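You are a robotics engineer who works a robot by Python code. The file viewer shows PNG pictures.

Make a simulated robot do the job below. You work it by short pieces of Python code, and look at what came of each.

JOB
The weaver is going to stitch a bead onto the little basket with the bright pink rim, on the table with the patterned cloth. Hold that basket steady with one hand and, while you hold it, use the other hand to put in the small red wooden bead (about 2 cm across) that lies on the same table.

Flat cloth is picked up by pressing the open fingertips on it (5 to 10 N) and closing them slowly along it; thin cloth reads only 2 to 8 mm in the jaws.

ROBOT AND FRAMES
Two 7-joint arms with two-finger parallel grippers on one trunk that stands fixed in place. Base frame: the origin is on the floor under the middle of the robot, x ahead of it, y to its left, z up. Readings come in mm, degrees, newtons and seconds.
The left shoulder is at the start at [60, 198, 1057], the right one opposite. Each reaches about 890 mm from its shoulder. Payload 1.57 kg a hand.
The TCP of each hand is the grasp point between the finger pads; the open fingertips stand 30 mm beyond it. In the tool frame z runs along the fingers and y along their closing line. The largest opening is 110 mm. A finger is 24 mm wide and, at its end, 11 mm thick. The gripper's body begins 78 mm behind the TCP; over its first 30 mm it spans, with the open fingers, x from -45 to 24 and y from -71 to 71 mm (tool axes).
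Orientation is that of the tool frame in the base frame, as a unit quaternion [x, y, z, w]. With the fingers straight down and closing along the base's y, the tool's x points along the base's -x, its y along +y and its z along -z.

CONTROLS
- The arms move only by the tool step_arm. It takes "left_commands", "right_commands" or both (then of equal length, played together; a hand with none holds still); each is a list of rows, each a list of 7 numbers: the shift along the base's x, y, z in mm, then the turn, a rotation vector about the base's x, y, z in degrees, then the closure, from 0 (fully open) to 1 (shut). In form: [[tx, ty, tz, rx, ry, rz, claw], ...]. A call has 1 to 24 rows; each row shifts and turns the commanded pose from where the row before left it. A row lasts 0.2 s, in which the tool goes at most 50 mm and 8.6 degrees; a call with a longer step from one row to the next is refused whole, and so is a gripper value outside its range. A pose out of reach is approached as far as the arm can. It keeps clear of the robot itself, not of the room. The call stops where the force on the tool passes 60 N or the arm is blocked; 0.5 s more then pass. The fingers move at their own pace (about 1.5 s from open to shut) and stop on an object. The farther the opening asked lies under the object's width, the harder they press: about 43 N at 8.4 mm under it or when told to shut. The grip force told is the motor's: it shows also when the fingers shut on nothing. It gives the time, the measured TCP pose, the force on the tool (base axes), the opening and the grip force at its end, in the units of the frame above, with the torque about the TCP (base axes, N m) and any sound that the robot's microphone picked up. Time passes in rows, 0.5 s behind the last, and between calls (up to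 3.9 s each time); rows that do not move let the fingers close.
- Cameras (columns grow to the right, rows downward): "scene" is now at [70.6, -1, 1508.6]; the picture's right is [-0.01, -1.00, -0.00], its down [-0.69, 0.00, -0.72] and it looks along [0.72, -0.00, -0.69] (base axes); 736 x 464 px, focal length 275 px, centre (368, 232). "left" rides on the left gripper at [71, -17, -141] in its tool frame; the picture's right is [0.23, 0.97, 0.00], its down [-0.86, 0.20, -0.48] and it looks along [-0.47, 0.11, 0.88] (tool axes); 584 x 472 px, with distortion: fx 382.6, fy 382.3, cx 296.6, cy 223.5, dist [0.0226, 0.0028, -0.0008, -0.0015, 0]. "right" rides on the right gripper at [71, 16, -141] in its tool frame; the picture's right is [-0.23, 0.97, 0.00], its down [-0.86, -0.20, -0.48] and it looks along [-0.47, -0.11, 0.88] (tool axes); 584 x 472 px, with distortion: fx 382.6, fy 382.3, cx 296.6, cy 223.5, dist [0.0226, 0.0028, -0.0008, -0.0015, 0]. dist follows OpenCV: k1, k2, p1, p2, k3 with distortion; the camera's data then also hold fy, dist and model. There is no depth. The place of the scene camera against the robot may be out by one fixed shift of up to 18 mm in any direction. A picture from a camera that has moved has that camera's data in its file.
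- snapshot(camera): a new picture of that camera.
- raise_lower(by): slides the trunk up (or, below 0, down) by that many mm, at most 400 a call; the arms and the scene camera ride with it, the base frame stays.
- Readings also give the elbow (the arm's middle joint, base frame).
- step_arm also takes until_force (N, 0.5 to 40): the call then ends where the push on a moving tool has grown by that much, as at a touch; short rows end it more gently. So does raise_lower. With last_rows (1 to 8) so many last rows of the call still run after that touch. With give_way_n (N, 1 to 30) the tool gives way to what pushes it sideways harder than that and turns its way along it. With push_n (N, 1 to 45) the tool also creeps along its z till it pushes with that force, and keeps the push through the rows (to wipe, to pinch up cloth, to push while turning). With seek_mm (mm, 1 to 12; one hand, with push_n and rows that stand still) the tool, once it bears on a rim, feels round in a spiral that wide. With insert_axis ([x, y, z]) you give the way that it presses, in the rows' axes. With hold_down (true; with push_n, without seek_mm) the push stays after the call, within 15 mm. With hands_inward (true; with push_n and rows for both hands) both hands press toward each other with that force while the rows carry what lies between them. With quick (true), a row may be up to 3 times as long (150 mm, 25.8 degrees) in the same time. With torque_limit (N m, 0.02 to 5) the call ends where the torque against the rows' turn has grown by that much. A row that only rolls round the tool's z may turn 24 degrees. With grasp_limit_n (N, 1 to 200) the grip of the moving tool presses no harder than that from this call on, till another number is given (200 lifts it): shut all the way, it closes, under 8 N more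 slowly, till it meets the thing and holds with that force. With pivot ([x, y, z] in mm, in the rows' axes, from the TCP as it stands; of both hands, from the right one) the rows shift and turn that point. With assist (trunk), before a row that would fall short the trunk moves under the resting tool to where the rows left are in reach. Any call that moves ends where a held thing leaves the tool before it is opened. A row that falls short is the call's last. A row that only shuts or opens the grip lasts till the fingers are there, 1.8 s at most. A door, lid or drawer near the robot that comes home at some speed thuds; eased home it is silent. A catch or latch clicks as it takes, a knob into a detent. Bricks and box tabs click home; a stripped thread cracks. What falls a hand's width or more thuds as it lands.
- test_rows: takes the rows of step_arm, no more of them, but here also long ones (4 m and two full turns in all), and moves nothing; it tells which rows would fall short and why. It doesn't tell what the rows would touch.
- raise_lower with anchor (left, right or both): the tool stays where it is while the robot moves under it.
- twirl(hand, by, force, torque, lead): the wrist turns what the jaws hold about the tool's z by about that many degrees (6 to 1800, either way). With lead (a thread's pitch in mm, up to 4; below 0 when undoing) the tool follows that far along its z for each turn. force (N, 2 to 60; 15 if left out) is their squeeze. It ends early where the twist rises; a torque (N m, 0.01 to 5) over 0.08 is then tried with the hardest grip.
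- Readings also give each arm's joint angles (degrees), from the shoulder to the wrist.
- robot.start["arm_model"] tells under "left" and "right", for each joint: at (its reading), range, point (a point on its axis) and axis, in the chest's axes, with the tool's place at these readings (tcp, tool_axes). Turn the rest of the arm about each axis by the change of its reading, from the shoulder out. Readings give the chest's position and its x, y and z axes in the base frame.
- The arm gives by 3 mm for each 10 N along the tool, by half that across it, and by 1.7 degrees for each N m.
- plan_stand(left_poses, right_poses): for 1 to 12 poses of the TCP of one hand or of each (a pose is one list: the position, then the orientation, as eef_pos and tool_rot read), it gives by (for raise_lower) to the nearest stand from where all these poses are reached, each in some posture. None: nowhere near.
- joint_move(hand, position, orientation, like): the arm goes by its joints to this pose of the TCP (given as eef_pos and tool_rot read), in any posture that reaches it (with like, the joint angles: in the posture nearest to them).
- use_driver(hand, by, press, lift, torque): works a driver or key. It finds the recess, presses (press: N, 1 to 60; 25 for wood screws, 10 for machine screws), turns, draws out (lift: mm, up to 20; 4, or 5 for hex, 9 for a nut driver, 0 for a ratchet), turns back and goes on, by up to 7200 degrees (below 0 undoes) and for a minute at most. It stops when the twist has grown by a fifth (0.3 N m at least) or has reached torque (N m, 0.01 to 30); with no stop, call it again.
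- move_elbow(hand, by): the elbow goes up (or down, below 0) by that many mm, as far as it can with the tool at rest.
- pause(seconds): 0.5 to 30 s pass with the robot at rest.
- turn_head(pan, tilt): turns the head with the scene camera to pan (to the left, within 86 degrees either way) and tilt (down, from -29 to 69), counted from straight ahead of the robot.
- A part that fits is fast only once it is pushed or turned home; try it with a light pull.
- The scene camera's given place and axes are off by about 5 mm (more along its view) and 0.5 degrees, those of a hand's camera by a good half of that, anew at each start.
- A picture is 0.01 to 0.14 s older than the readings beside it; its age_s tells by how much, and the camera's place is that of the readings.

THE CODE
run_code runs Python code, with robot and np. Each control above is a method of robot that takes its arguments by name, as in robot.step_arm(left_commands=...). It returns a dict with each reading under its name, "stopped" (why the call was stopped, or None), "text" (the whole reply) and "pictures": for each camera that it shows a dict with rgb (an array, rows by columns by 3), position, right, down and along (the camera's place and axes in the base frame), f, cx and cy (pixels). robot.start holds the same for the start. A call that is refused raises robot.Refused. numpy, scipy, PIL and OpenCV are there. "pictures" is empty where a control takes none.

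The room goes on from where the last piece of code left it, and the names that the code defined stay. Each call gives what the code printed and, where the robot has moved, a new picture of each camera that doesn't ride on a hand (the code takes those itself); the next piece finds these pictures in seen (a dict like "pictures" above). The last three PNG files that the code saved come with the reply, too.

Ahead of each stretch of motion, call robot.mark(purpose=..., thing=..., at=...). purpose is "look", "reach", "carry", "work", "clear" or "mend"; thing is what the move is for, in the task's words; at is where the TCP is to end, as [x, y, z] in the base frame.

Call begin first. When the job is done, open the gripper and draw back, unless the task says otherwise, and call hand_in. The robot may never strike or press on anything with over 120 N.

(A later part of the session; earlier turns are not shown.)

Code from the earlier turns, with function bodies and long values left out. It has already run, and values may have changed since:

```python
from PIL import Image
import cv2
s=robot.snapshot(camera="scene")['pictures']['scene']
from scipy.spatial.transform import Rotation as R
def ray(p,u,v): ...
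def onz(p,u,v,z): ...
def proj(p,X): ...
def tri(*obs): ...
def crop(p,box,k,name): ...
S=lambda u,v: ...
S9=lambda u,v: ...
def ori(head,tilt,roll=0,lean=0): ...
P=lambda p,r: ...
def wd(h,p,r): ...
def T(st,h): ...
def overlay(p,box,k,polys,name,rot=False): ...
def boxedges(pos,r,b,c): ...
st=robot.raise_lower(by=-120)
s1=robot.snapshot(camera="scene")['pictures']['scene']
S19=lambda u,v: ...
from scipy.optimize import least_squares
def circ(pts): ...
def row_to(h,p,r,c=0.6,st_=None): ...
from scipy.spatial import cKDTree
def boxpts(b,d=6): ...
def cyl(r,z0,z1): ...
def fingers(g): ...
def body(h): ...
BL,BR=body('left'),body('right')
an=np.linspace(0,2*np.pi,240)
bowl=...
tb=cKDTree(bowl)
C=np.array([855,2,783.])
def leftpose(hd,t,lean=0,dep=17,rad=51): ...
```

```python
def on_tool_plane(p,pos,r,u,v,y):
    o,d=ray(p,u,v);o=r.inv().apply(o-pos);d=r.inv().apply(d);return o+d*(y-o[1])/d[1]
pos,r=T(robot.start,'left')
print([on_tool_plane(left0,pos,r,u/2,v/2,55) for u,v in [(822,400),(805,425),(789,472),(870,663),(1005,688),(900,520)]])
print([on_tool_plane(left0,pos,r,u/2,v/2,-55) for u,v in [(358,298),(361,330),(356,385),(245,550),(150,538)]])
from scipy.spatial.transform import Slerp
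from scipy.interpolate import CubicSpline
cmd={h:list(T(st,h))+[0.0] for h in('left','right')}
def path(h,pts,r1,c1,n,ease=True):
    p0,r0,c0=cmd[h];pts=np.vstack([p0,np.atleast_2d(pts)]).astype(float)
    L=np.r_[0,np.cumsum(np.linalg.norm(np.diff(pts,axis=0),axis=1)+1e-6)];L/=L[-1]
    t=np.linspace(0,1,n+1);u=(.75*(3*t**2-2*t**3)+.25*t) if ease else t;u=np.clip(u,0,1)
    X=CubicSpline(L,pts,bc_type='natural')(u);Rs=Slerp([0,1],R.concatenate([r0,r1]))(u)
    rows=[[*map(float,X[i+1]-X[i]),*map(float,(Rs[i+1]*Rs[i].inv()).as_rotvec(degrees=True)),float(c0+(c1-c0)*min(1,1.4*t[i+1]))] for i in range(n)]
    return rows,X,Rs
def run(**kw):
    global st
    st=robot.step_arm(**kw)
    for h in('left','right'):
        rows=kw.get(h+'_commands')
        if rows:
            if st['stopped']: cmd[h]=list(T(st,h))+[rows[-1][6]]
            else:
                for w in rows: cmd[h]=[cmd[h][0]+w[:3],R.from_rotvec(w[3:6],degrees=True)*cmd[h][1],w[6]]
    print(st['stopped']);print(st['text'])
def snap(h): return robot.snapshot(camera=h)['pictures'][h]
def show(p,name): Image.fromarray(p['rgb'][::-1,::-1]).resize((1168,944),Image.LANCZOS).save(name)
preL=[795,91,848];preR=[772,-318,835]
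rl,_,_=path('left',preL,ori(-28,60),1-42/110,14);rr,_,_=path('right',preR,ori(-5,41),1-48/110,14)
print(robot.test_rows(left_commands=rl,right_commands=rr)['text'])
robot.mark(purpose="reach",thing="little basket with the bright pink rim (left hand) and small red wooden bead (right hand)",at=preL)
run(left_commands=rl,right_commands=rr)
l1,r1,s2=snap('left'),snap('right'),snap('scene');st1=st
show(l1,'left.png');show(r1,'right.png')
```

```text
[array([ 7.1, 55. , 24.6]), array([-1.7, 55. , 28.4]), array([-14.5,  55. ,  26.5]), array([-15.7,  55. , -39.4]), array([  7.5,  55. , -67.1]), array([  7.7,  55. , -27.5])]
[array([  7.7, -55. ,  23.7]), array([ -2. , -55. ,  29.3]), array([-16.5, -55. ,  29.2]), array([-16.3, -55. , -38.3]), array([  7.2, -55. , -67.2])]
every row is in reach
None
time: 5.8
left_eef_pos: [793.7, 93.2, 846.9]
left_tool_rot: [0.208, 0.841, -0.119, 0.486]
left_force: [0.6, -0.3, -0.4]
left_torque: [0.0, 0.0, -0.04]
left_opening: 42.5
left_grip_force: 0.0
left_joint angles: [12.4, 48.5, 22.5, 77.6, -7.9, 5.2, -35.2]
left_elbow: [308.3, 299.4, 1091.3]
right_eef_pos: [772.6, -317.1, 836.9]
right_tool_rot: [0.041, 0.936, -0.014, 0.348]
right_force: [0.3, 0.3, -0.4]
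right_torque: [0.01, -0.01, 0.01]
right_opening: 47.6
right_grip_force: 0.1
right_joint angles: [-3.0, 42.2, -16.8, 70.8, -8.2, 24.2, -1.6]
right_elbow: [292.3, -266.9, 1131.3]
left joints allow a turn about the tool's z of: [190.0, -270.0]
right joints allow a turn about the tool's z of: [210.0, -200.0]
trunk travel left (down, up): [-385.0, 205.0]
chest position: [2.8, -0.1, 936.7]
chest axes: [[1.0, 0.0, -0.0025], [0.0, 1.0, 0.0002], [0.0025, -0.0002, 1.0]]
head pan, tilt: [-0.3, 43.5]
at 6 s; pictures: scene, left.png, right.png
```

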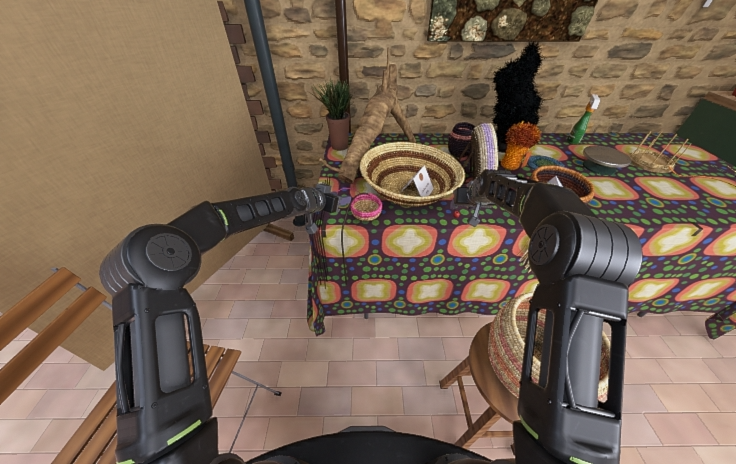

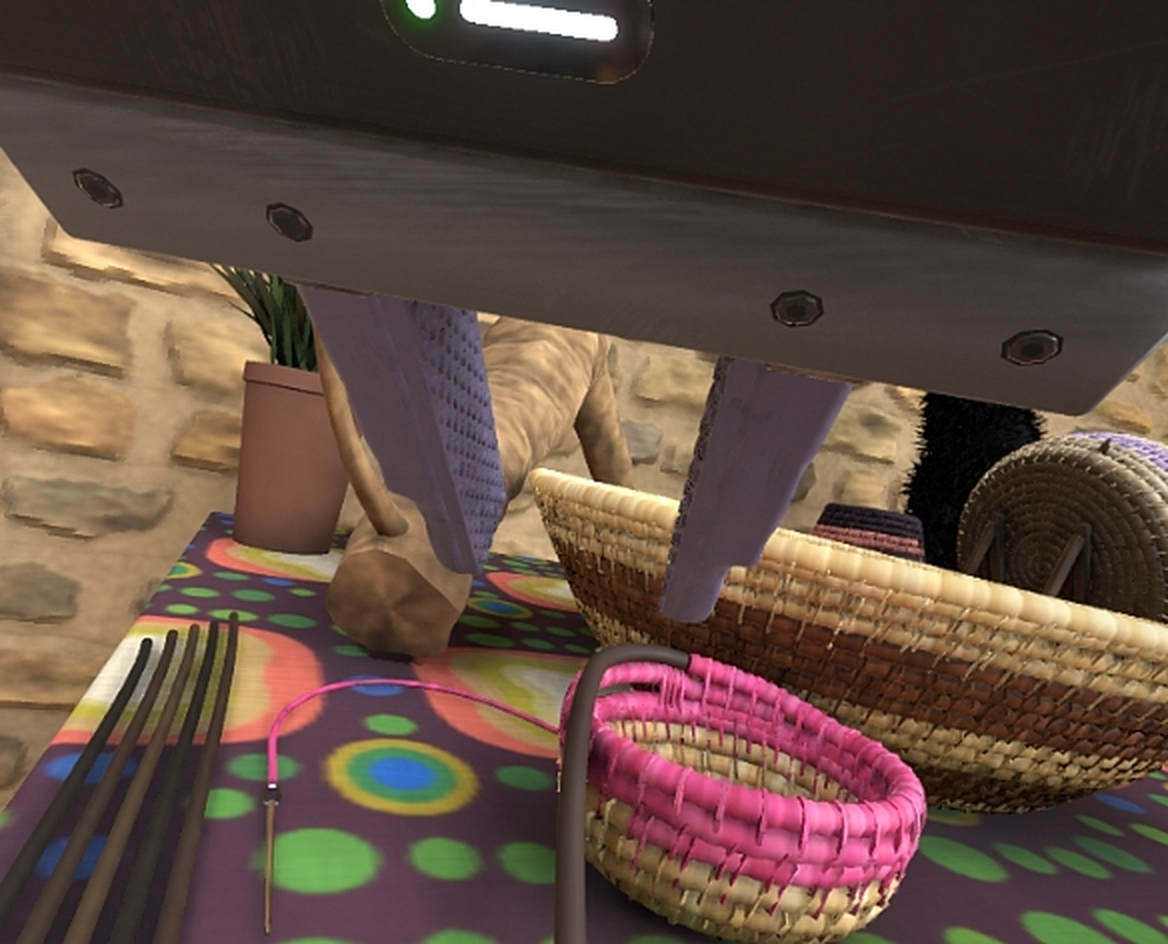

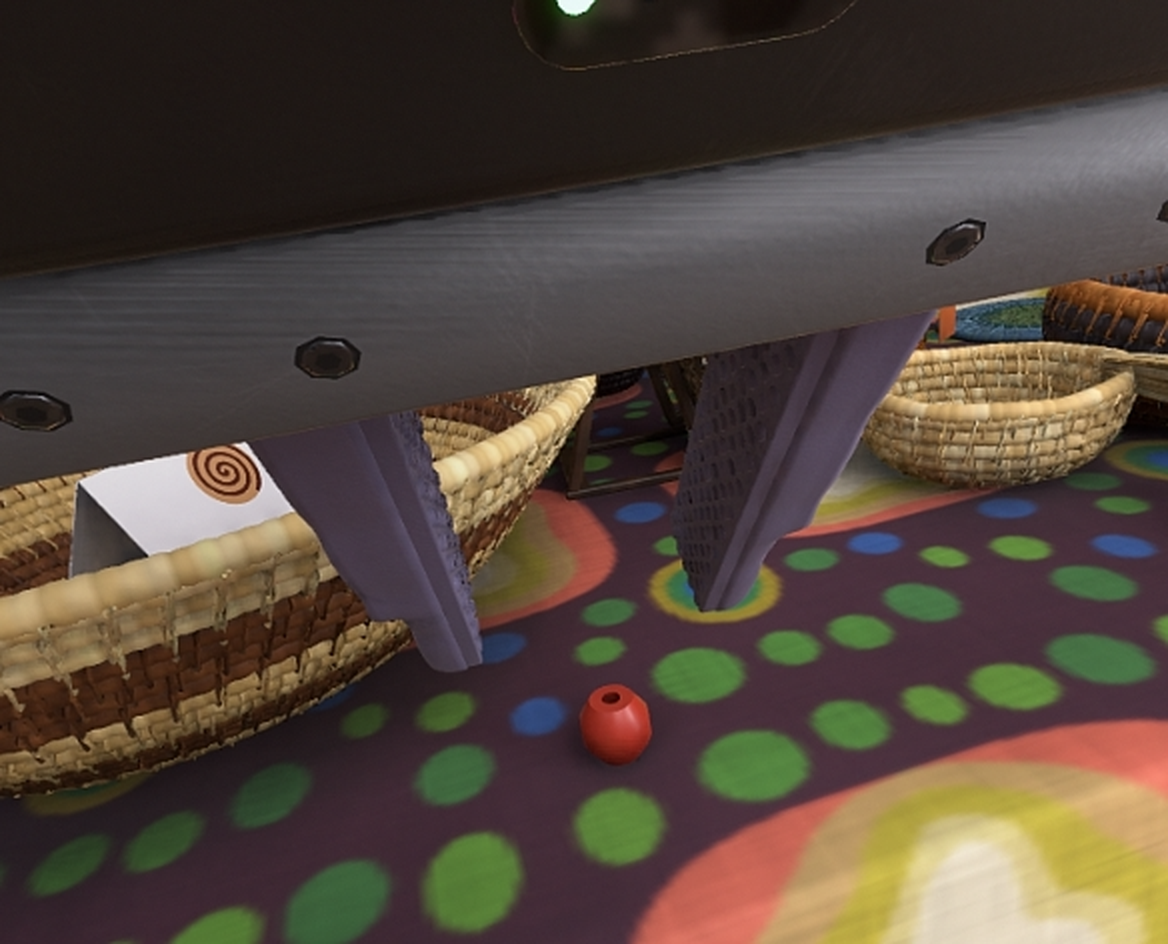

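```python
H=lambda p,u,v:(p,583-((u+.5)/2-.5),471-((v+.5)/2-.5))
print('bead',tri(S9(1078,386),S19(1138,400),H(r1,616,726)))
for a,b,c in [((968,455),(1020,470),(473,881)),((1008,357),(1066,374),(538,716)),((1062,451),(1123,467),(619,826)),((946,382),(998,402),(455,774))]:
    print('dotR',tri(S9(*a),S19(*b),H(r1,*c)))
print('dot RR',tri((right0,688/2-.25,529/2-.25),H(r1,473,881)),tri((right0,634/2-.25,543/2-.25),H(r1,619,826)),tri((right0,577/2-.25,558/2-.25),H(r1,754,765)))
for a,b,c in [((133,281),(117,298),(401,776)),((140,213),(126,236),(390,724)),((138,365),(120,383),(446,858))]:
    print('dotL',tri(S9(*a),S19(*b),H(l1,*c)))
print(l1['position'],r1['position'])
Image.fromarray(l1['rgb'][::-1,::-1]).crop((250,300,480,472)).resize((1150,860),Image.BICUBIC).save('a.png')
acc=np.mean([snap('scene')['rgb'].astype(float) for _ in range(6)],0);s2['rgb']=acc.round().astype(np.uint8)
crop(s2,(320,180,400,290),9,'b.png');crop(s,(320,200,400,310),9,'c.png')
```

```text
bead (array([ 877.8, -341.3,  706. ]), [1.9, 6.5, 8.4])
dotR (array([ 807.7, -274.7,  729. ]), [5.2, 5.8, 11.0])
dotR (array([ 897.5, -313.8,  705.5]), [2.0, 6.0, 7.7])
dotR (array([ 817.9, -320. ,  721. ]), [5.0, 6.1, 11.1])
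dotR (array([ 865.6, -276.9,  717.4]), [4.3, 5.0, 9.2])
dot RR (array([ 806.8, -277. ,  715.1]), [1.8, 1.8]) (array([ 817.8, -323.1,  705.7]), [0.1, 0.1]) (array([ 812.3, -368.6,  718.2]), [0.5, 0.5])
dotL (array([914.1,  91.5, 741.2]), [1.7, 1.3, 3.0])
dotL (array([959.3,  90.2, 742.3]), [2.8, 1.0, 3.3])
dotL (array([855.9,  86.6, 743.4]), [1.7, 0.8, 2.1])
[648.2 150.6 858.6] [ 628.  -287.4  895.8]
at 6 s; pictures: a.png, b.png, c.png
```

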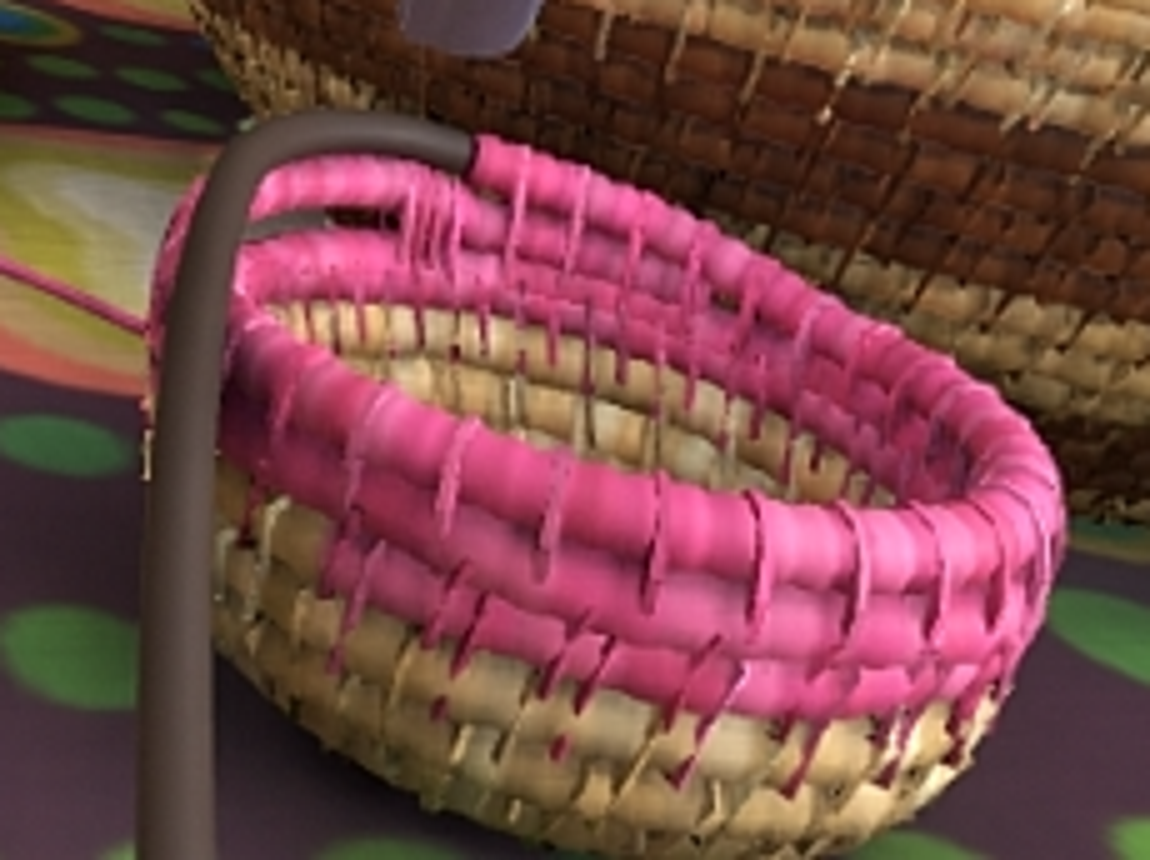

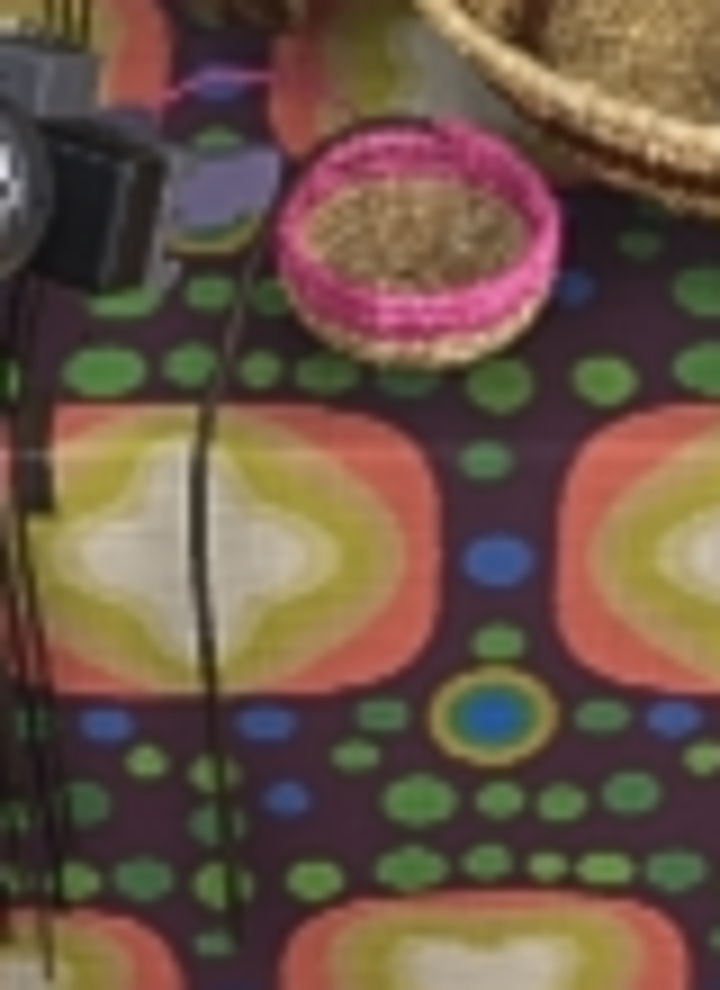

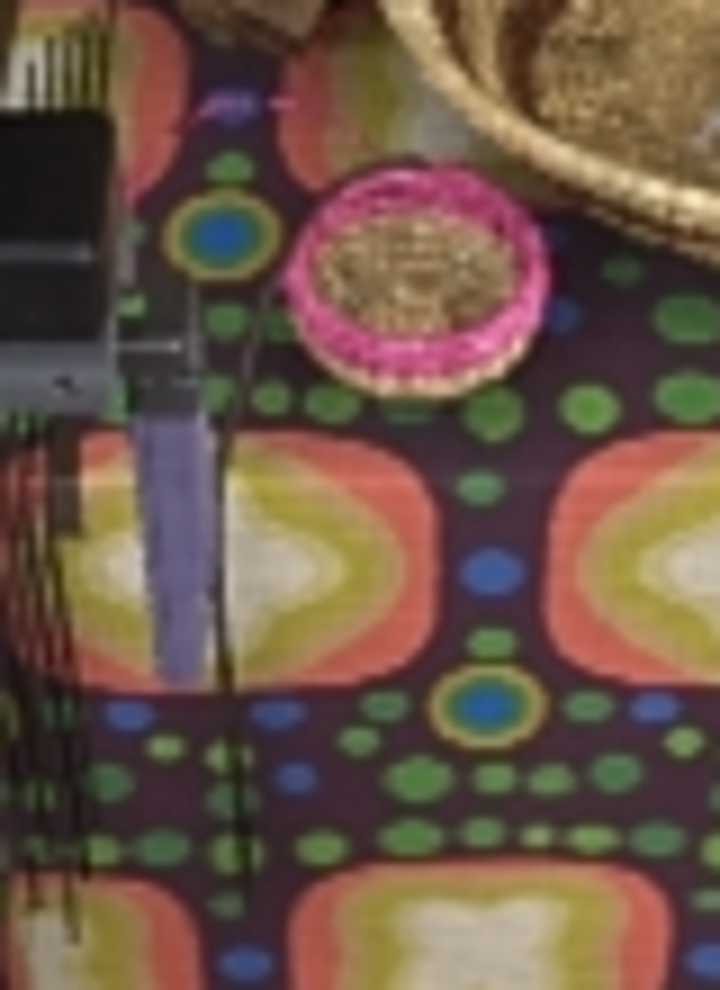

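```python
def rect(p,z,x0=760,x1=1060,y0=-620,y1=180,k=1.5):
    xs=x1-np.arange(int((x1-x0)*k))/k;ys=y1-np.arange(int((y1-y0)*k))/k
    X,Y=np.meshgrid(xs,ys,indexing='ij');Q=np.c_[X.ravel(),Y.ravel(),np.full(X.size,z)]
    uv=proj(p,Q).astype(np.float32);uv[(Q-p['position'])@p['along']<20]=-10;uv=uv.reshape(*X.shape,2)
    return cv2.remap(p['rgb'],uv[...,0],uv[...,1],cv2.INTER_CUBIC)
l1b,r1b=snap('left'),snap('right')
print(l1b['position'],r1b['position'],(l1b['along']-l1['along'])*1000,(r1b['along']-r1['along'])*1000)
print(robot.snapshot(camera='left')['text'])
Image.fromarray(np.vstack([rect(s2,738),rect(l1b,738),rect(r1b,738)])).save('a.png')
```

```text
[648.2 150.6 858.6] [ 628.  -287.4  895.8] [0. 0. 0.] [0. 0. 0.]
taken
at 6 s; pictures: a.png
```

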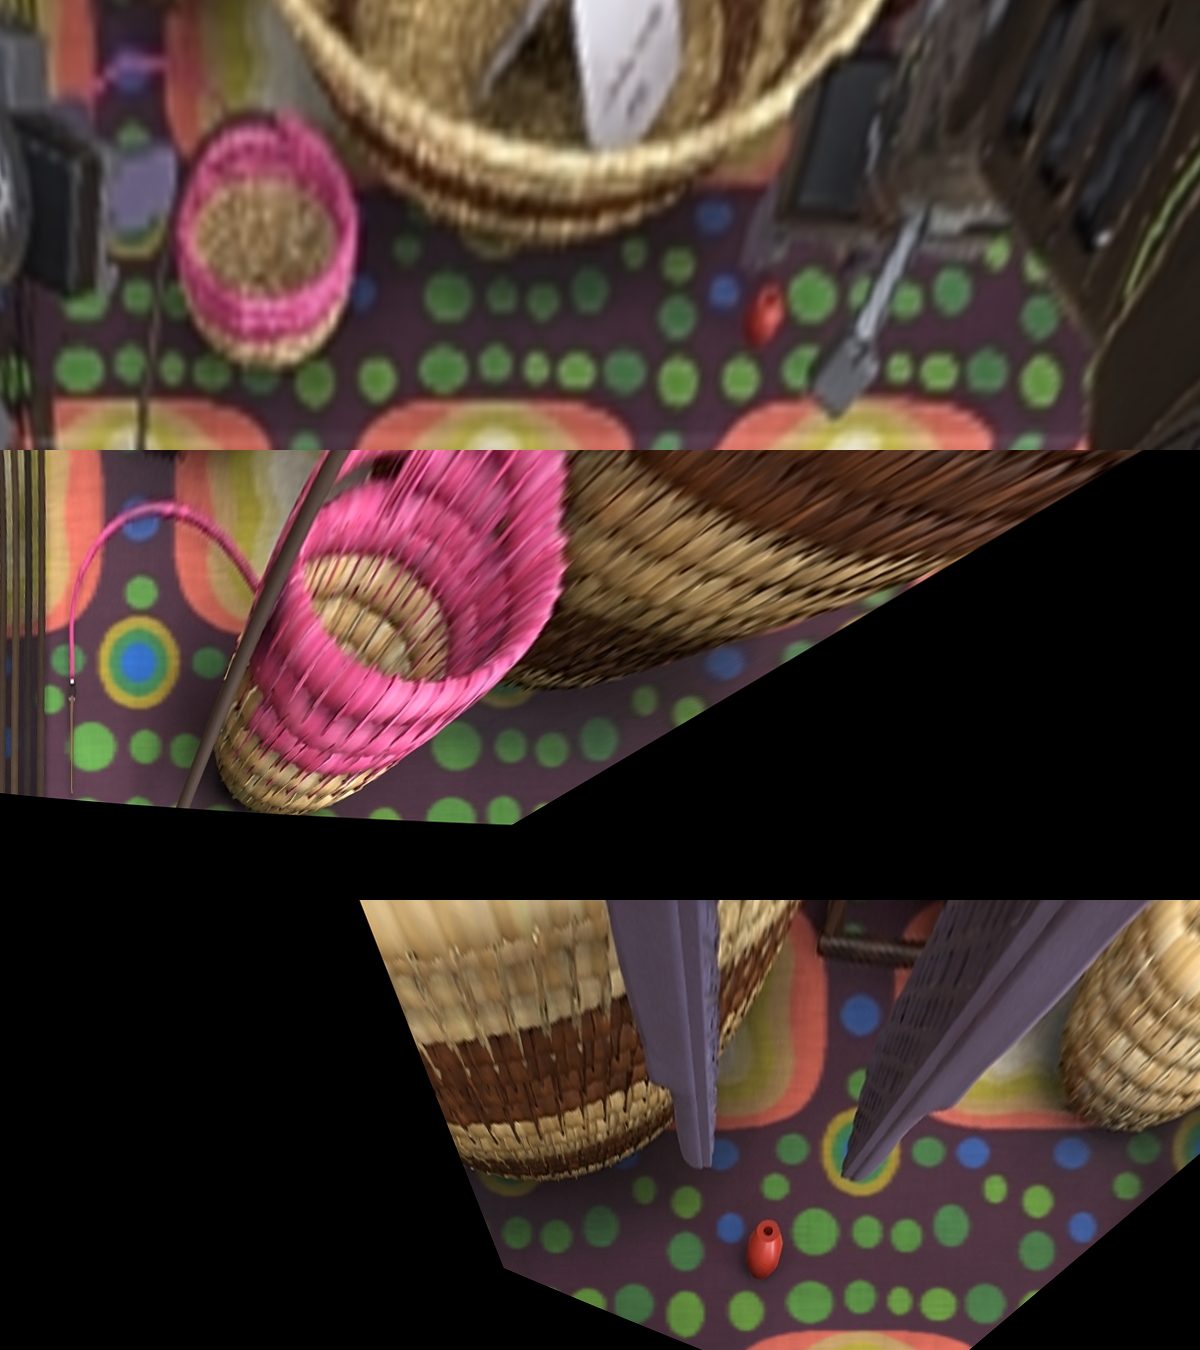

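```python
def tile(items,k,name,cols=2):
    ims=[]
    for p,b in items:
        a=np.array(Image.fromarray((255*(p['rgb']/255.)**0.7).astype(np.uint8)).crop(b).resize(((b[2]-b[0])*k,(b[3]-b[1])*k),Image.BICUBIC));ims.append(a)
    Image.fromarray(np.vstack([np.hstack(ims[i:i+cols]) for i in range(0,len(ims),cols)])).save(name)
tile([(left0,(110,130,210,230)),(left0,(380,190,480,290)),(right0,(110,170,210,270)),(right0,(400,110,500,210))],6,'a.png')
tile([(l1,(190,150,290,250)),(l1,(310,170,410,270)),(r1,(180,150,280,250)),(r1,(320,120,420,220))],6,'b.png')
```

```text
at 6 s; pictures: a.png, b.png
```

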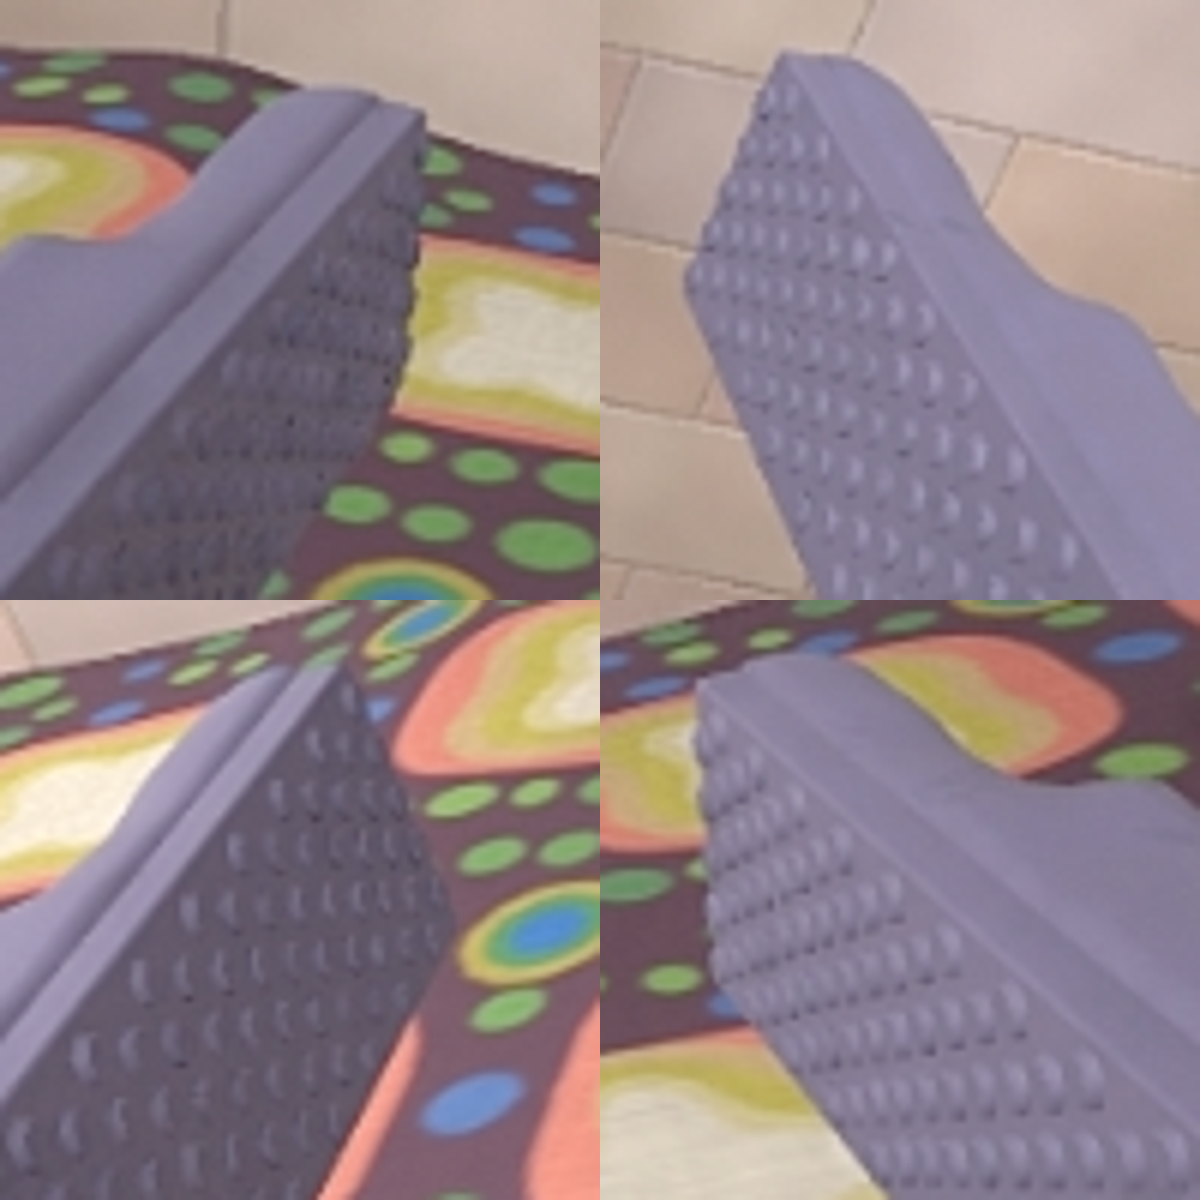

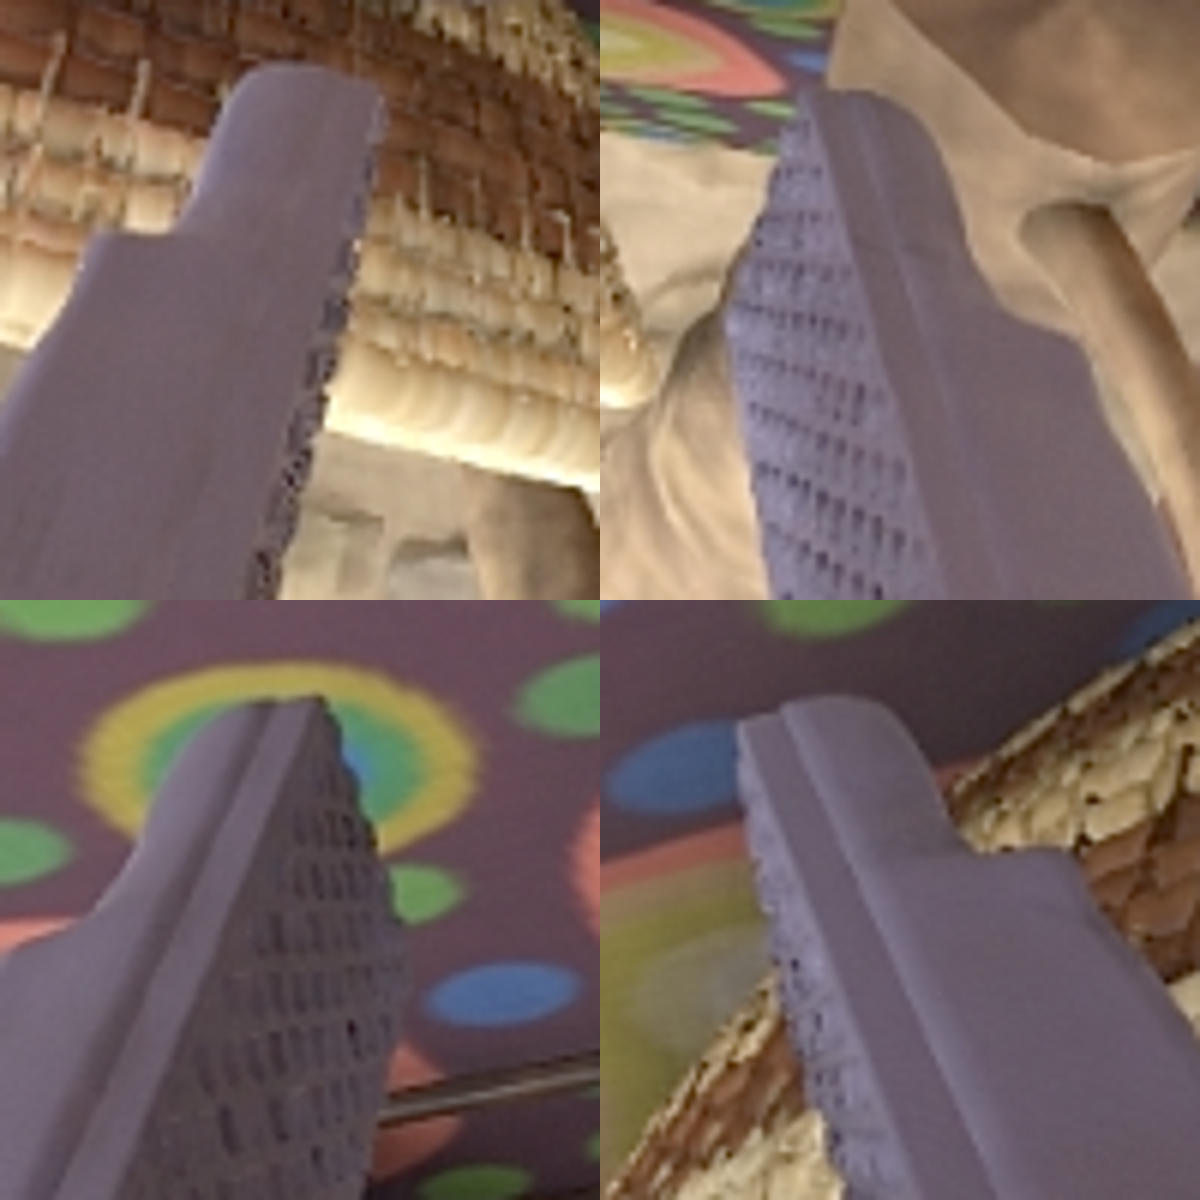

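```python
def px(b,u,v,k=6): return (b[0]+(u%600+.5)/k-.5,b[1]+(v%600+.5)/k-.5)
st0=robot.start
# (camera, picture, state, sign x, sign y, pixel)
FO=[('left',left0,st0,1,-1,px((110,130),424,112)),('left',left0,st0,-1,-1,px((110,130),405,372)),('left',left0,st0,1,1,px((380,190),784,52)),('left',left0,st0,-1,1,px((380,190),686,290)),
('right',right0,st0,1,-1,px((110,170),342,662)),('right',right0,st0,-1,-1,px((110,170),456,925)),('right',right0,st0,1,1,px((400,110),699,682)),('right',right0,st0,-1,1,px((400,110),718,985)),
('left',l1,st1,1,-1,px((190,150),380,88)),('left',l1,st1,1,1,px((310,170),805,88)),('left',l1,st1,-1,1,px((310,170),726,322)),
('right',r1,st1,1,-1,px((180,150),321,696)),('right',r1,st1,-1,-1,px((180,150),414,972)),('right',r1,st1,1,1,px((320,120),739,722))]
h2=lambda u,v:(u/2-.25,v/2-.25)
SO=[('left',left0,st0,-1,1,h2(135,595)),('left',left0,st0,-1,0,h2(371,634)),('left',left0,st0,1,0,h2(878,720)),('left',left0,st0,1,1,h2(1070,754)),('right',right0,st0,-1,0,h2(212,700)),('right',right0,st0,1,0,h2(840,585)),('right',right0,st0,1,1,h2(1132,532))]
def dotpix(p,im,u,v):
    a=im.astype(float);w=np.clip(np.maximum(a[...,1]-a[...,0],(a[...,2]-a[...,0])*.6)-8,0,20)
    Y,X=np.mgrid[:im.shape[0],:im.shape[1]]
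    n,lab=cv2.connectedComponents((w>6).astype(np.uint8));m=(lab==lab[v,u])*w*(np.hypot(X-u,Y-v)<30)
    u2,v2=(X*m).sum()/m.sum(),(Y*m).sum()/m.sum()
    if not np.hypot(u2-u,v2-v)<5: u2,v2=u,v
    return proj(p,[1060-v2/1.5,180-u2/1.5,738])[0]
RS,RL,RR=rect(s2,738),rect(l1,738),rect(r1,738)
D=[dict(s=(447,296),l=(456,295)),dict(s=(502,295),l=(510,296),r=(516,333)),dict(s=(543,300),l=(551,299),r=(555,336)),dict(s=(590,290),l=(599,289),r=(601,326)),dict(s=(634,252),l=(645,251),r=(644,290)),dict(s=(137,295),l=(145,296)),
dict(s=(678,265),r=(686,302)),dict(s=(677,316),r=(685,351)),dict(s=(724,291),r=(731,327)),dict(s=(678,381),r=(686,413)),dict(s=(741,379),r=(746,410)),dict(s=(812,295),r=(815,331)),dict(s=(938,371),r=(938,404)),dict(s=(987,371),r=(985,403)),dict(s=(952,290),r=(951,325)),dict(s=(1039,316),r=(1036,350)),dict(s=(624,371),r=(634,404))]
PI=dict(s=('scene',s2,RS),l=('left',l1,RL),r=('right',r1,RR))
DO=[(i,PI[k][0],PI[k][1],dotpix(PI[k][1],PI[k][2],*uv)) for i,d in enumerate(D) for k,uv in d.items()]
DO+=[(9,'right',right0,np.array(h2(688,529))),(10,'right',right0,np.array(h2(634,543))),(16,'right',right0,np.array(h2(739,527))),(12,'right',right0,np.array(h2(463,581))),(13,'right',right0,np.array(h2(423,588)))]
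DO+=[(i,'scene',s,np.array(S9(*uv)[1:])) for i,uv in [(0,(599,364)),(9,(968,455)),(10,(1062,451)),(8,(1008,357)),(7,(946,382)),(16,(881,443))]]
def corr(p,e):
    M=np.array([p['right'],p['down'],p['along']]).T;q=dict(p);q['position']=p['position']+M@e[:3]
    M=M@R.from_rotvec(e[3:],degrees=True).as_matrix();q['right'],q['down'],q['along']=M.T;return q
ix=dict(scene=0,left=6,right=12)
def res(q):
    E=lambda c:q[ix[c]:ix[c]+6];w,e,zt,xs,zs,y0,y1,zT=q[18:26];XY=q[26:].reshape(-1,2);o=[]
    o+=list(q[:6]/[8,8,10,.5,.5,.5])+list(q[6:18]/np.tile([3,3,4,.35,.35,.35],2))+[(w-12)/.5,(e-.5)/.5,(zt-30)/1]
    for c,p,S_,sx,sy,uv in FO:
        pos,r=T(S_,c);o+=list((proj(corr(p,E(c)),pos+r.apply([sx*w,sy*(S_[c+'_opening']/2+e),zt]))[0]-uv)/.8)
    for c,p,S_,sy,k,uv in SO:
        pos,r=T(S_,c);o+=list((proj(corr(p,E(c)),pos+r.apply([xs,sy*(y0,y1)[k],zs]))[0]-uv)/1.0)
    for i,c,p,uv in DO: o+=list((proj(corr(p,E(c)),[*XY[i],zT])[0]-uv)/(.3 if c=='scene' else .7))
    return np.array(o)
q0=np.r_[np.zeros(18),12,.5,30,24,-85,22,45,738,np.array([[1060-d['s'][1]/1.5,180-d['s'][0]/1.5] for d in D]).ravel()]
f=least_squares(res,q0,loss='soft_l1');q=f.x
sd=np.sqrt(np.diag(np.linalg.inv(f.jac.T@f.jac)))
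print(q[:18].reshape(3,6).round(2).tolist(),q[18:26],sd[18:28]);print(f.fun)
CC=lambda c,p:corr(p,q[ix[c]:ix[c]+6])
zT=q[25]
print('bead',onz(*H(CC('right',r1),616,726),zT+10),onz(CC('scene',s1),*S19(1138,400)[1:],zT+10))
```

```text
[[-0.67, 3.09, -1.48, -0.18, 0.3, 0.07], [1.6, -3.99, -1.84, 0.39, -0.08, 0.07], [0.07, 3.13, 10.91, -0.31, 0.31, 0.23]] [ 11.6   0.8  29.7  23.9 -88.1  24.7  45.  731.1] [0.2 0.3 1.  0.8 1.3 0.4 0.8 0.6 1.4 0.9]
[-0.1  0.4 -0.1 -0.4  0.6  0.1  0.5 -1.3 -0.5  1.1 -0.2  0.2  0.   1.
  2.7 -0.9  0.9  0.7 -0.8  0.7 -0.3 -0.7  0.8 -1.7  3.3 -1.   0.7 -0.8
  0.8  0.6 -1.4  0.3 -1.3 -0.6 -0.8  0.4 -0.9  3.8 -5.   4.9 -4.7  4.8
 -1.   0.2  2.8 -0.4  1.5 -0.9  3.9  0.3 -0.  -0.3 -0.2  0.2  0.2 -0.3
  0.1 -0.  -0.4 -0.5 -0.1  0.5  0.4  0.2  0.   0.2 -0.2 -0.3  0.1  0.
 -0.3 -0.1  0.1 -0.3  0.1  0.  -0.1 -0.1 -0.  -0.   0.5  0.   0.1 -0.
  0.   0.5  0.2 -0.3  0.3  0.4  0.3 -0.2 -0.5 -0.1 -0.2 -0.  -0.  -0.
 -0.  -0.  -0.3  0.1  0.  -0.1  0.   0.2 -0.1  0.   0.3 -0.2 -0.1 -0.
  0.2  0.2  0.1 -0.3 -0.1 -0.2 -0.  -0.  -0.  -0.1  0.4  0.1  0.  -0.1
  0.   0.  -0.1 -0.  -0.  -0.  -0.  -0.  -0.  -0.1 -0.1  0.  -0.2  0.2
  0.2 -0.5 -0.5 -0.5  0.6  0.3 -0.6  0.4  0.1  0.1  0.2 -0.4 -0.2  0.1
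 -0.3  0.7 -0.2  0.5  0.3 -0.1 -0.1]
bead [ 833.5 -329.8  741.1] [ 835.3 -330.9  741.1]
at 6 s; pictures: none, as the robot has not moved
```

```python
def res2(q,usedots=True,sp=2.0,sf=.01):
    E=lambda c:q[ix[c]:ix[c]+6];w,e,zt,xs,zs,y0,y1,zT=q[18:26];fs=dict(zip(('scene','left','right'),q[26:29]));pe=q[29:47].reshape(3,6);XY=q[47:].reshape(-1,2);o=[]
    def cc(c,p,world=False):
        a=corr(p,E(c));a['f']=p['f']*(1+fs[c]);a['fy']=p.get('fy',p['f'])*(1+fs[c])
        if world:
            for k,pp in enumerate((l1,r1,right0)):
                if p is pp:a=corr(a,pe[k])
        return a
    res2.cc=cc
    o+=list(q[:6]/[8,8,10,.5,.5,.5])+list(q[6:18]/np.tile([3,3,5,.35,.35,.35],2))+[(w-12)/.5,(e-.5)/.5,(zt-30)/1]+list(q[26:29]/sf)+list((pe/[sp,sp,sp,sp/8,sp/8,sp/8]).ravel())
    for c,p,S_,sx,sy,uv in FO:
        pos,r=T(S_,c);o+=list((proj(cc(c,p),pos+r.apply([sx*w,sy*(S_[c+'_opening']/2+e),zt]))[0]-uv)/.8)
    for c,p,S_,sy,k,uv in SO:
        pos,r=T(S_,c);o+=list((proj(cc(c,p),pos+r.apply([xs,sy*(y0,y1)[k],zs]))[0]-uv)/1.0)
    if usedots:
        for i,c,p,uv in DO: o+=list((proj(cc(c,p,True),[*XY[i],zT])[0]-uv)/(.3 if c=='scene' else .7))
    return np.array(o)
q20=np.r_[q0[:26],np.zeros(21),q0[26:]]
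for kw in (dict(usedots=False,sf=1e-4),dict(usedots=False),dict(sp=.3),dict(sp=2,sf=1e-4),dict(sp=2)):
    f=least_squares(res2,q20,kwargs=kw,x_scale='jac');q2=f.x
    print(kw,round(f.cost,1),q2[:18].reshape(3,6).round(1).tolist(),q2[18:26],q2[26:29]*100,q2[29:47].reshape(3,6).round(1).tolist());print(f.fun[42:84])
    res2(q2);print('bead',onz(*H(res2.cc('right',r1,True),616,726),q2[25]+10))
for c,p,S_ in [('left',left0,st0),('left',l1,st1),('right',right0,st0),('right',r1,st1)]:
    pos,r=T(S_,c);print(c,r.inv().apply(p['position']-pos),r.inv().apply(p['along'])*1000,r.inv().apply(p['right'])*1000)
```

```text
{'usedots': False, 'sf': 0.0001} 77.7 [[0.0, 0.0, 0.0, 0.0, 0.0, 0.0], [1.6, -4.1, -1.8, 0.4, 0.0, -0.0], [-0.2, 2.7, 11.0, -0.5, 0.4, 0.3]] [  11.5    0.7   29.5   24.7  -88.6   24.4   44.4 5958.5] [ 0. -0.  0.] [[0.0, 0.0, -0.0, -0.0, 0.0, 0.0], [-0.0, -0.0, 0.0, -0.0, -0.0, -0.0], [-0.0, 0.0, 0.0, 0.0, -0.0, 0.0]]
[-1.6  1.6 -2.6  3.4 -2.5  1.8 -2.1  1.3  0.8 -1.5  0.4 -2.1 -0.7 -0.9
  0.2 -1.8  3.  -4.   3.5 -3.8  3.6 -0.6  0.6  2.5 -0.2  0.6 -1.   3.7
  0.3 -0.1 -0.2 -0.2 -0.   0.3 -0.8  0.3 -0.3 -0.2 -0.5 -0.2  0.7  0.2]
bead [-5835.1  1021.6  5968.5]
{'usedots': False} 74.7 [[0.0, 0.0, 0.0, 0.0, 0.0, 0.0], [1.9, -4.1, -2.0, 0.4, -0.0, -0.0], [-0.6, 2.8, 9.6, -0.5, 0.5, 0.3]] [  11.5    0.7   29.6   25.3  -89.5   24.2   44.  4719.9] [ 0.  -0.3  1.2] [[-0.0, -0.0, -0.0, -0.0, -0.0, -0.0], [-0.0, 0.0, -0.0, -0.0, -0.0, 0.0], [-0.0, 0.0, 0.0, 0.0, -0.0, -0.0]]
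[-1.   1.8 -2.   3.4 -3.2  1.7 -2.6  1.   0.3 -1.6 -0.2 -1.9 -0.  -1.
  0.9 -1.8  3.1 -3.9  3.1 -3.8  3.3 -0.8  0.4  2.5 -0.4  0.8 -0.7  3.6
  0.1 -0.2 -0.2 -0.2  0.   0.4 -0.4  0.4 -0.1 -0.1 -0.4 -0.3  0.3  0.1]
bead [-4286.7   696.7  4729.9]
{'sp': 0.3} 78.1 [[1.5, 3.6, 0.9, -0.1, 0.2, -0.0], [1.5, -4.4, -2.1, 0.3, 0.1, -0.0], [-0.2, 2.6, 10.0, -0.5, 0.4, 0.3]] [ 11.5   0.7  29.7  24.6 -88.5  24.6  44.8 731. ] [-0.2 -0.   1. ] [[0.0, 0.0, 0.0, -0.0, 0.0, 0.0], [0.0, -0.0, -0.0, 0.0, 0.0, -0.0], [-0.0, 0.0, -0.0, -0.0, -0.0, 0.0]]
[-1.2  1.7 -2.2  3.3 -3.   1.8 -2.5  1.   0.5 -1.5  0.  -2.  -0.2 -1.
  0.8 -1.7  3.2 -4.   3.2 -3.8  3.3 -0.8  0.4  2.5 -0.3  0.7 -0.8  3.7
  0.1 -0.1 -0.2 -0.2  0.2  0.4 -0.6  0.3 -0.2 -0.4 -0.5 -0.2  0.4  0.2]
bead [ 834.8 -330.   741. ]
{'sp': 2, 'sf': 0.0001} 80.3 [[-0.6, 3.7, -2.5, -0.1, 0.3, -0.0], [1.6, -4.2, -1.6, 0.4, 0.1, -0.0], [-0.2, 2.7, 11.1, -0.5, 0.4, 0.3]] [ 11.5   0.7  29.6  24.6 -88.5  24.4  44.4 731.8] [-0. -0.  0.] [[-0.0, 0.1, 0.1, -0.0, -0.0, -0.1], [0.3, 0.4, -0.2, -0.0, 0.0, -0.1], [-0.2, -0.1, 0.6, 0.0, -0.0, 0.0]]
[-1.6  1.6 -2.6  3.4 -2.5  1.8 -2.1  1.3  0.8 -1.6  0.3 -2.2 -0.6 -0.9
  0.2 -1.8  3.1 -4.   3.5 -3.8  3.5 -0.6  0.6  2.5 -0.2  0.6 -1.1  3.8
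  0.3 -0.1 -0.2 -0.2 -0.   0.3 -0.8  0.3 -0.3 -0.3 -0.4 -0.2  0.7  0.2]
bead [ 834.4 -329.7  741.8]
{'sp': 2} 77.6 [[1.1, 3.5, 0.6, -0.1, 0.2, -0.0], [1.7, -4.2, -1.8, 0.4, 0.0, -0.0], [-0.4, 2.7, 10.0, -0.5, 0.4, 0.3]] [ 11.5   0.7  29.6  25.  -89.   24.3  44.3 731.2] [-0.2 -0.3  1. ] [[-0.0, -0.2, 0.7, -0.0, 0.1, -0.0], [0.4, 0.0, -0.5, 0.0, 0.0, -0.0], [-0.1, -0.1, -0.3, 0.0, -0.0, -0.0]]
[-1.1  1.7 -2.1  3.3 -3.1  1.8 -2.6  1.   0.4 -1.6 -0.1 -1.9 -0.1 -1.
  0.8 -1.7  3.2 -3.9  3.2 -3.7  3.3 -0.8  0.4  2.5 -0.4  0.7 -0.7  3.7
  0.1 -0.2 -0.2 -0.2  0.1  0.4 -0.5  0.4 -0.1 -0.2 -0.4 -0.2  0.4  0.2]
bead [ 834.6 -329.6  741.2]
left [  70.5  -16.3 -142. ] [-465.2  109.4  878.5] [226.2 974.1  -1.5]
left [  67.5  -16.8 -140.6] [-465.7  106.2  878.6] [226.3 974.    2.2]
right [  70.7   16.8 -140.3] [-465.6 -107.5  878.4] [-224.7  974.5    0.2]
right [  72.6   17.2 -140.3] [-466.6 -107.3  877.9] [-226.9  973.9   -1.6]
at 6 s; pictures: none, as the robot has not moved
```

```python
for c,p in [('left',l1),('right',r1)]:
    pos,r=cmd[c][:2];print(c,r.inv().apply(p['position']-pos))
def toolcam(c):
    sg=1 if c=='left' else -1
    al=np.array([-.466,sg*.108,.878]);al/=np.linalg.norm(al);ri=np.array([sg*.226,.974,0]);ri-=al*(ri@al);ri/=np.linalg.norm(ri)
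    return dict(l1,position=np.array([70.7,-16.7,-141.3]) if c=='left' else np.array([71,16.3,-140.7]),along=al,right=ri,down=np.cross(al,ri))
TC={c:toolcam(c) for c in('left','right')}
def ident(c,g): return {c+'_eef_pos':[0,0,0],c+'_tool_rot':[0,0,0,1],c+'_opening':g}
FO=[(c,TC[c],ident(c,S_[c+'_opening']),a,b,uv) for c,p,S_,a,b,uv in FO];SO=[(c,TC[c],ident(c,0),a,b,uv) for c,p,S_,a,b,uv in SO]
kw=dict(sp=1,sf=.005)
f=least_squares(res2,q20,kwargs=kw,x_scale='jac');q2=f.x
print(round(f.cost,1),q2[:18].reshape(3,6).round(1).tolist(),q2[18:26],q2[26:29]*100,q2[29:47].reshape(3,6).round(1).tolist());print(f.fun[42:84])
res2(q2.copy());cc=res2.cc;zT=q2[25]
L1,R1,S0,S1,S2=cc('left',l1,True),cc('right',r1,True),cc('scene',s),cc('scene',s1),cc('scene',s2)
bead=onz(*H(R1,616,726),zT+10);print('bead',bead,'diam',35/R1['f']*((bead-R1['position'])@R1['along']))
def ring(c,r,z): return np.c_[c[0]+r*np.cos(an),c[1]+r*np.sin(an),z+0*an]
pl=[(ring((848,-3),52,783),(0,255,0)),(ring((848,-3),36,zT),(0,255,255))]
overlay(L1,(100,0,330,172),5,pl,'a.png',True);overlay(S2,(340,185,395,230),16,pl,'b.png')
```

```text
left [  69.6  -16.3 -141.8]
right [  70.4   17.9 -141.7]
16.4 [[-0.0, 3.1, -1.2, -0.2, 0.2, 0.0], [2.0, -4.0, -2.9, 0.0, -0.1, 0.0], [0.7, 3.1, 10.4, -0.2, 0.3, 0.2]] [ 11.5   0.9  29.2  23.8 -88.3  25.   45.5 731.8] [-0.1 -0.2  0.2] [[-0.0, -0.8, -0.1, 0.1, -0.0, 0.0], [0.1, 0.5, -0.5, -0.0, 0.0, -0.0], [0.1, 0.4, 0.1, -0.1, 0.0, 0.0]]
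[ 0.1 -0.3 -0.7  1.6 -0.4 -0.3 -0.2 -0.7  0.5  0.3  0.2 -0.1 -0.7  0.4
  0.4 -0.2  0.3 -0.4  0.1 -0.7  0.6  1.6 -0.  -0.4 -0.7 -1.5  0.1  0.5
  0.3 -0.2 -0.4 -0.3  0.4  0.2 -0.2  0.1  0.2  0.1 -0.5 -0.1  0.3  0.2]
bead [ 833.  -329.   741.8] diam 21.92544649003398
at 6 s; pictures: a.png, b.png
```

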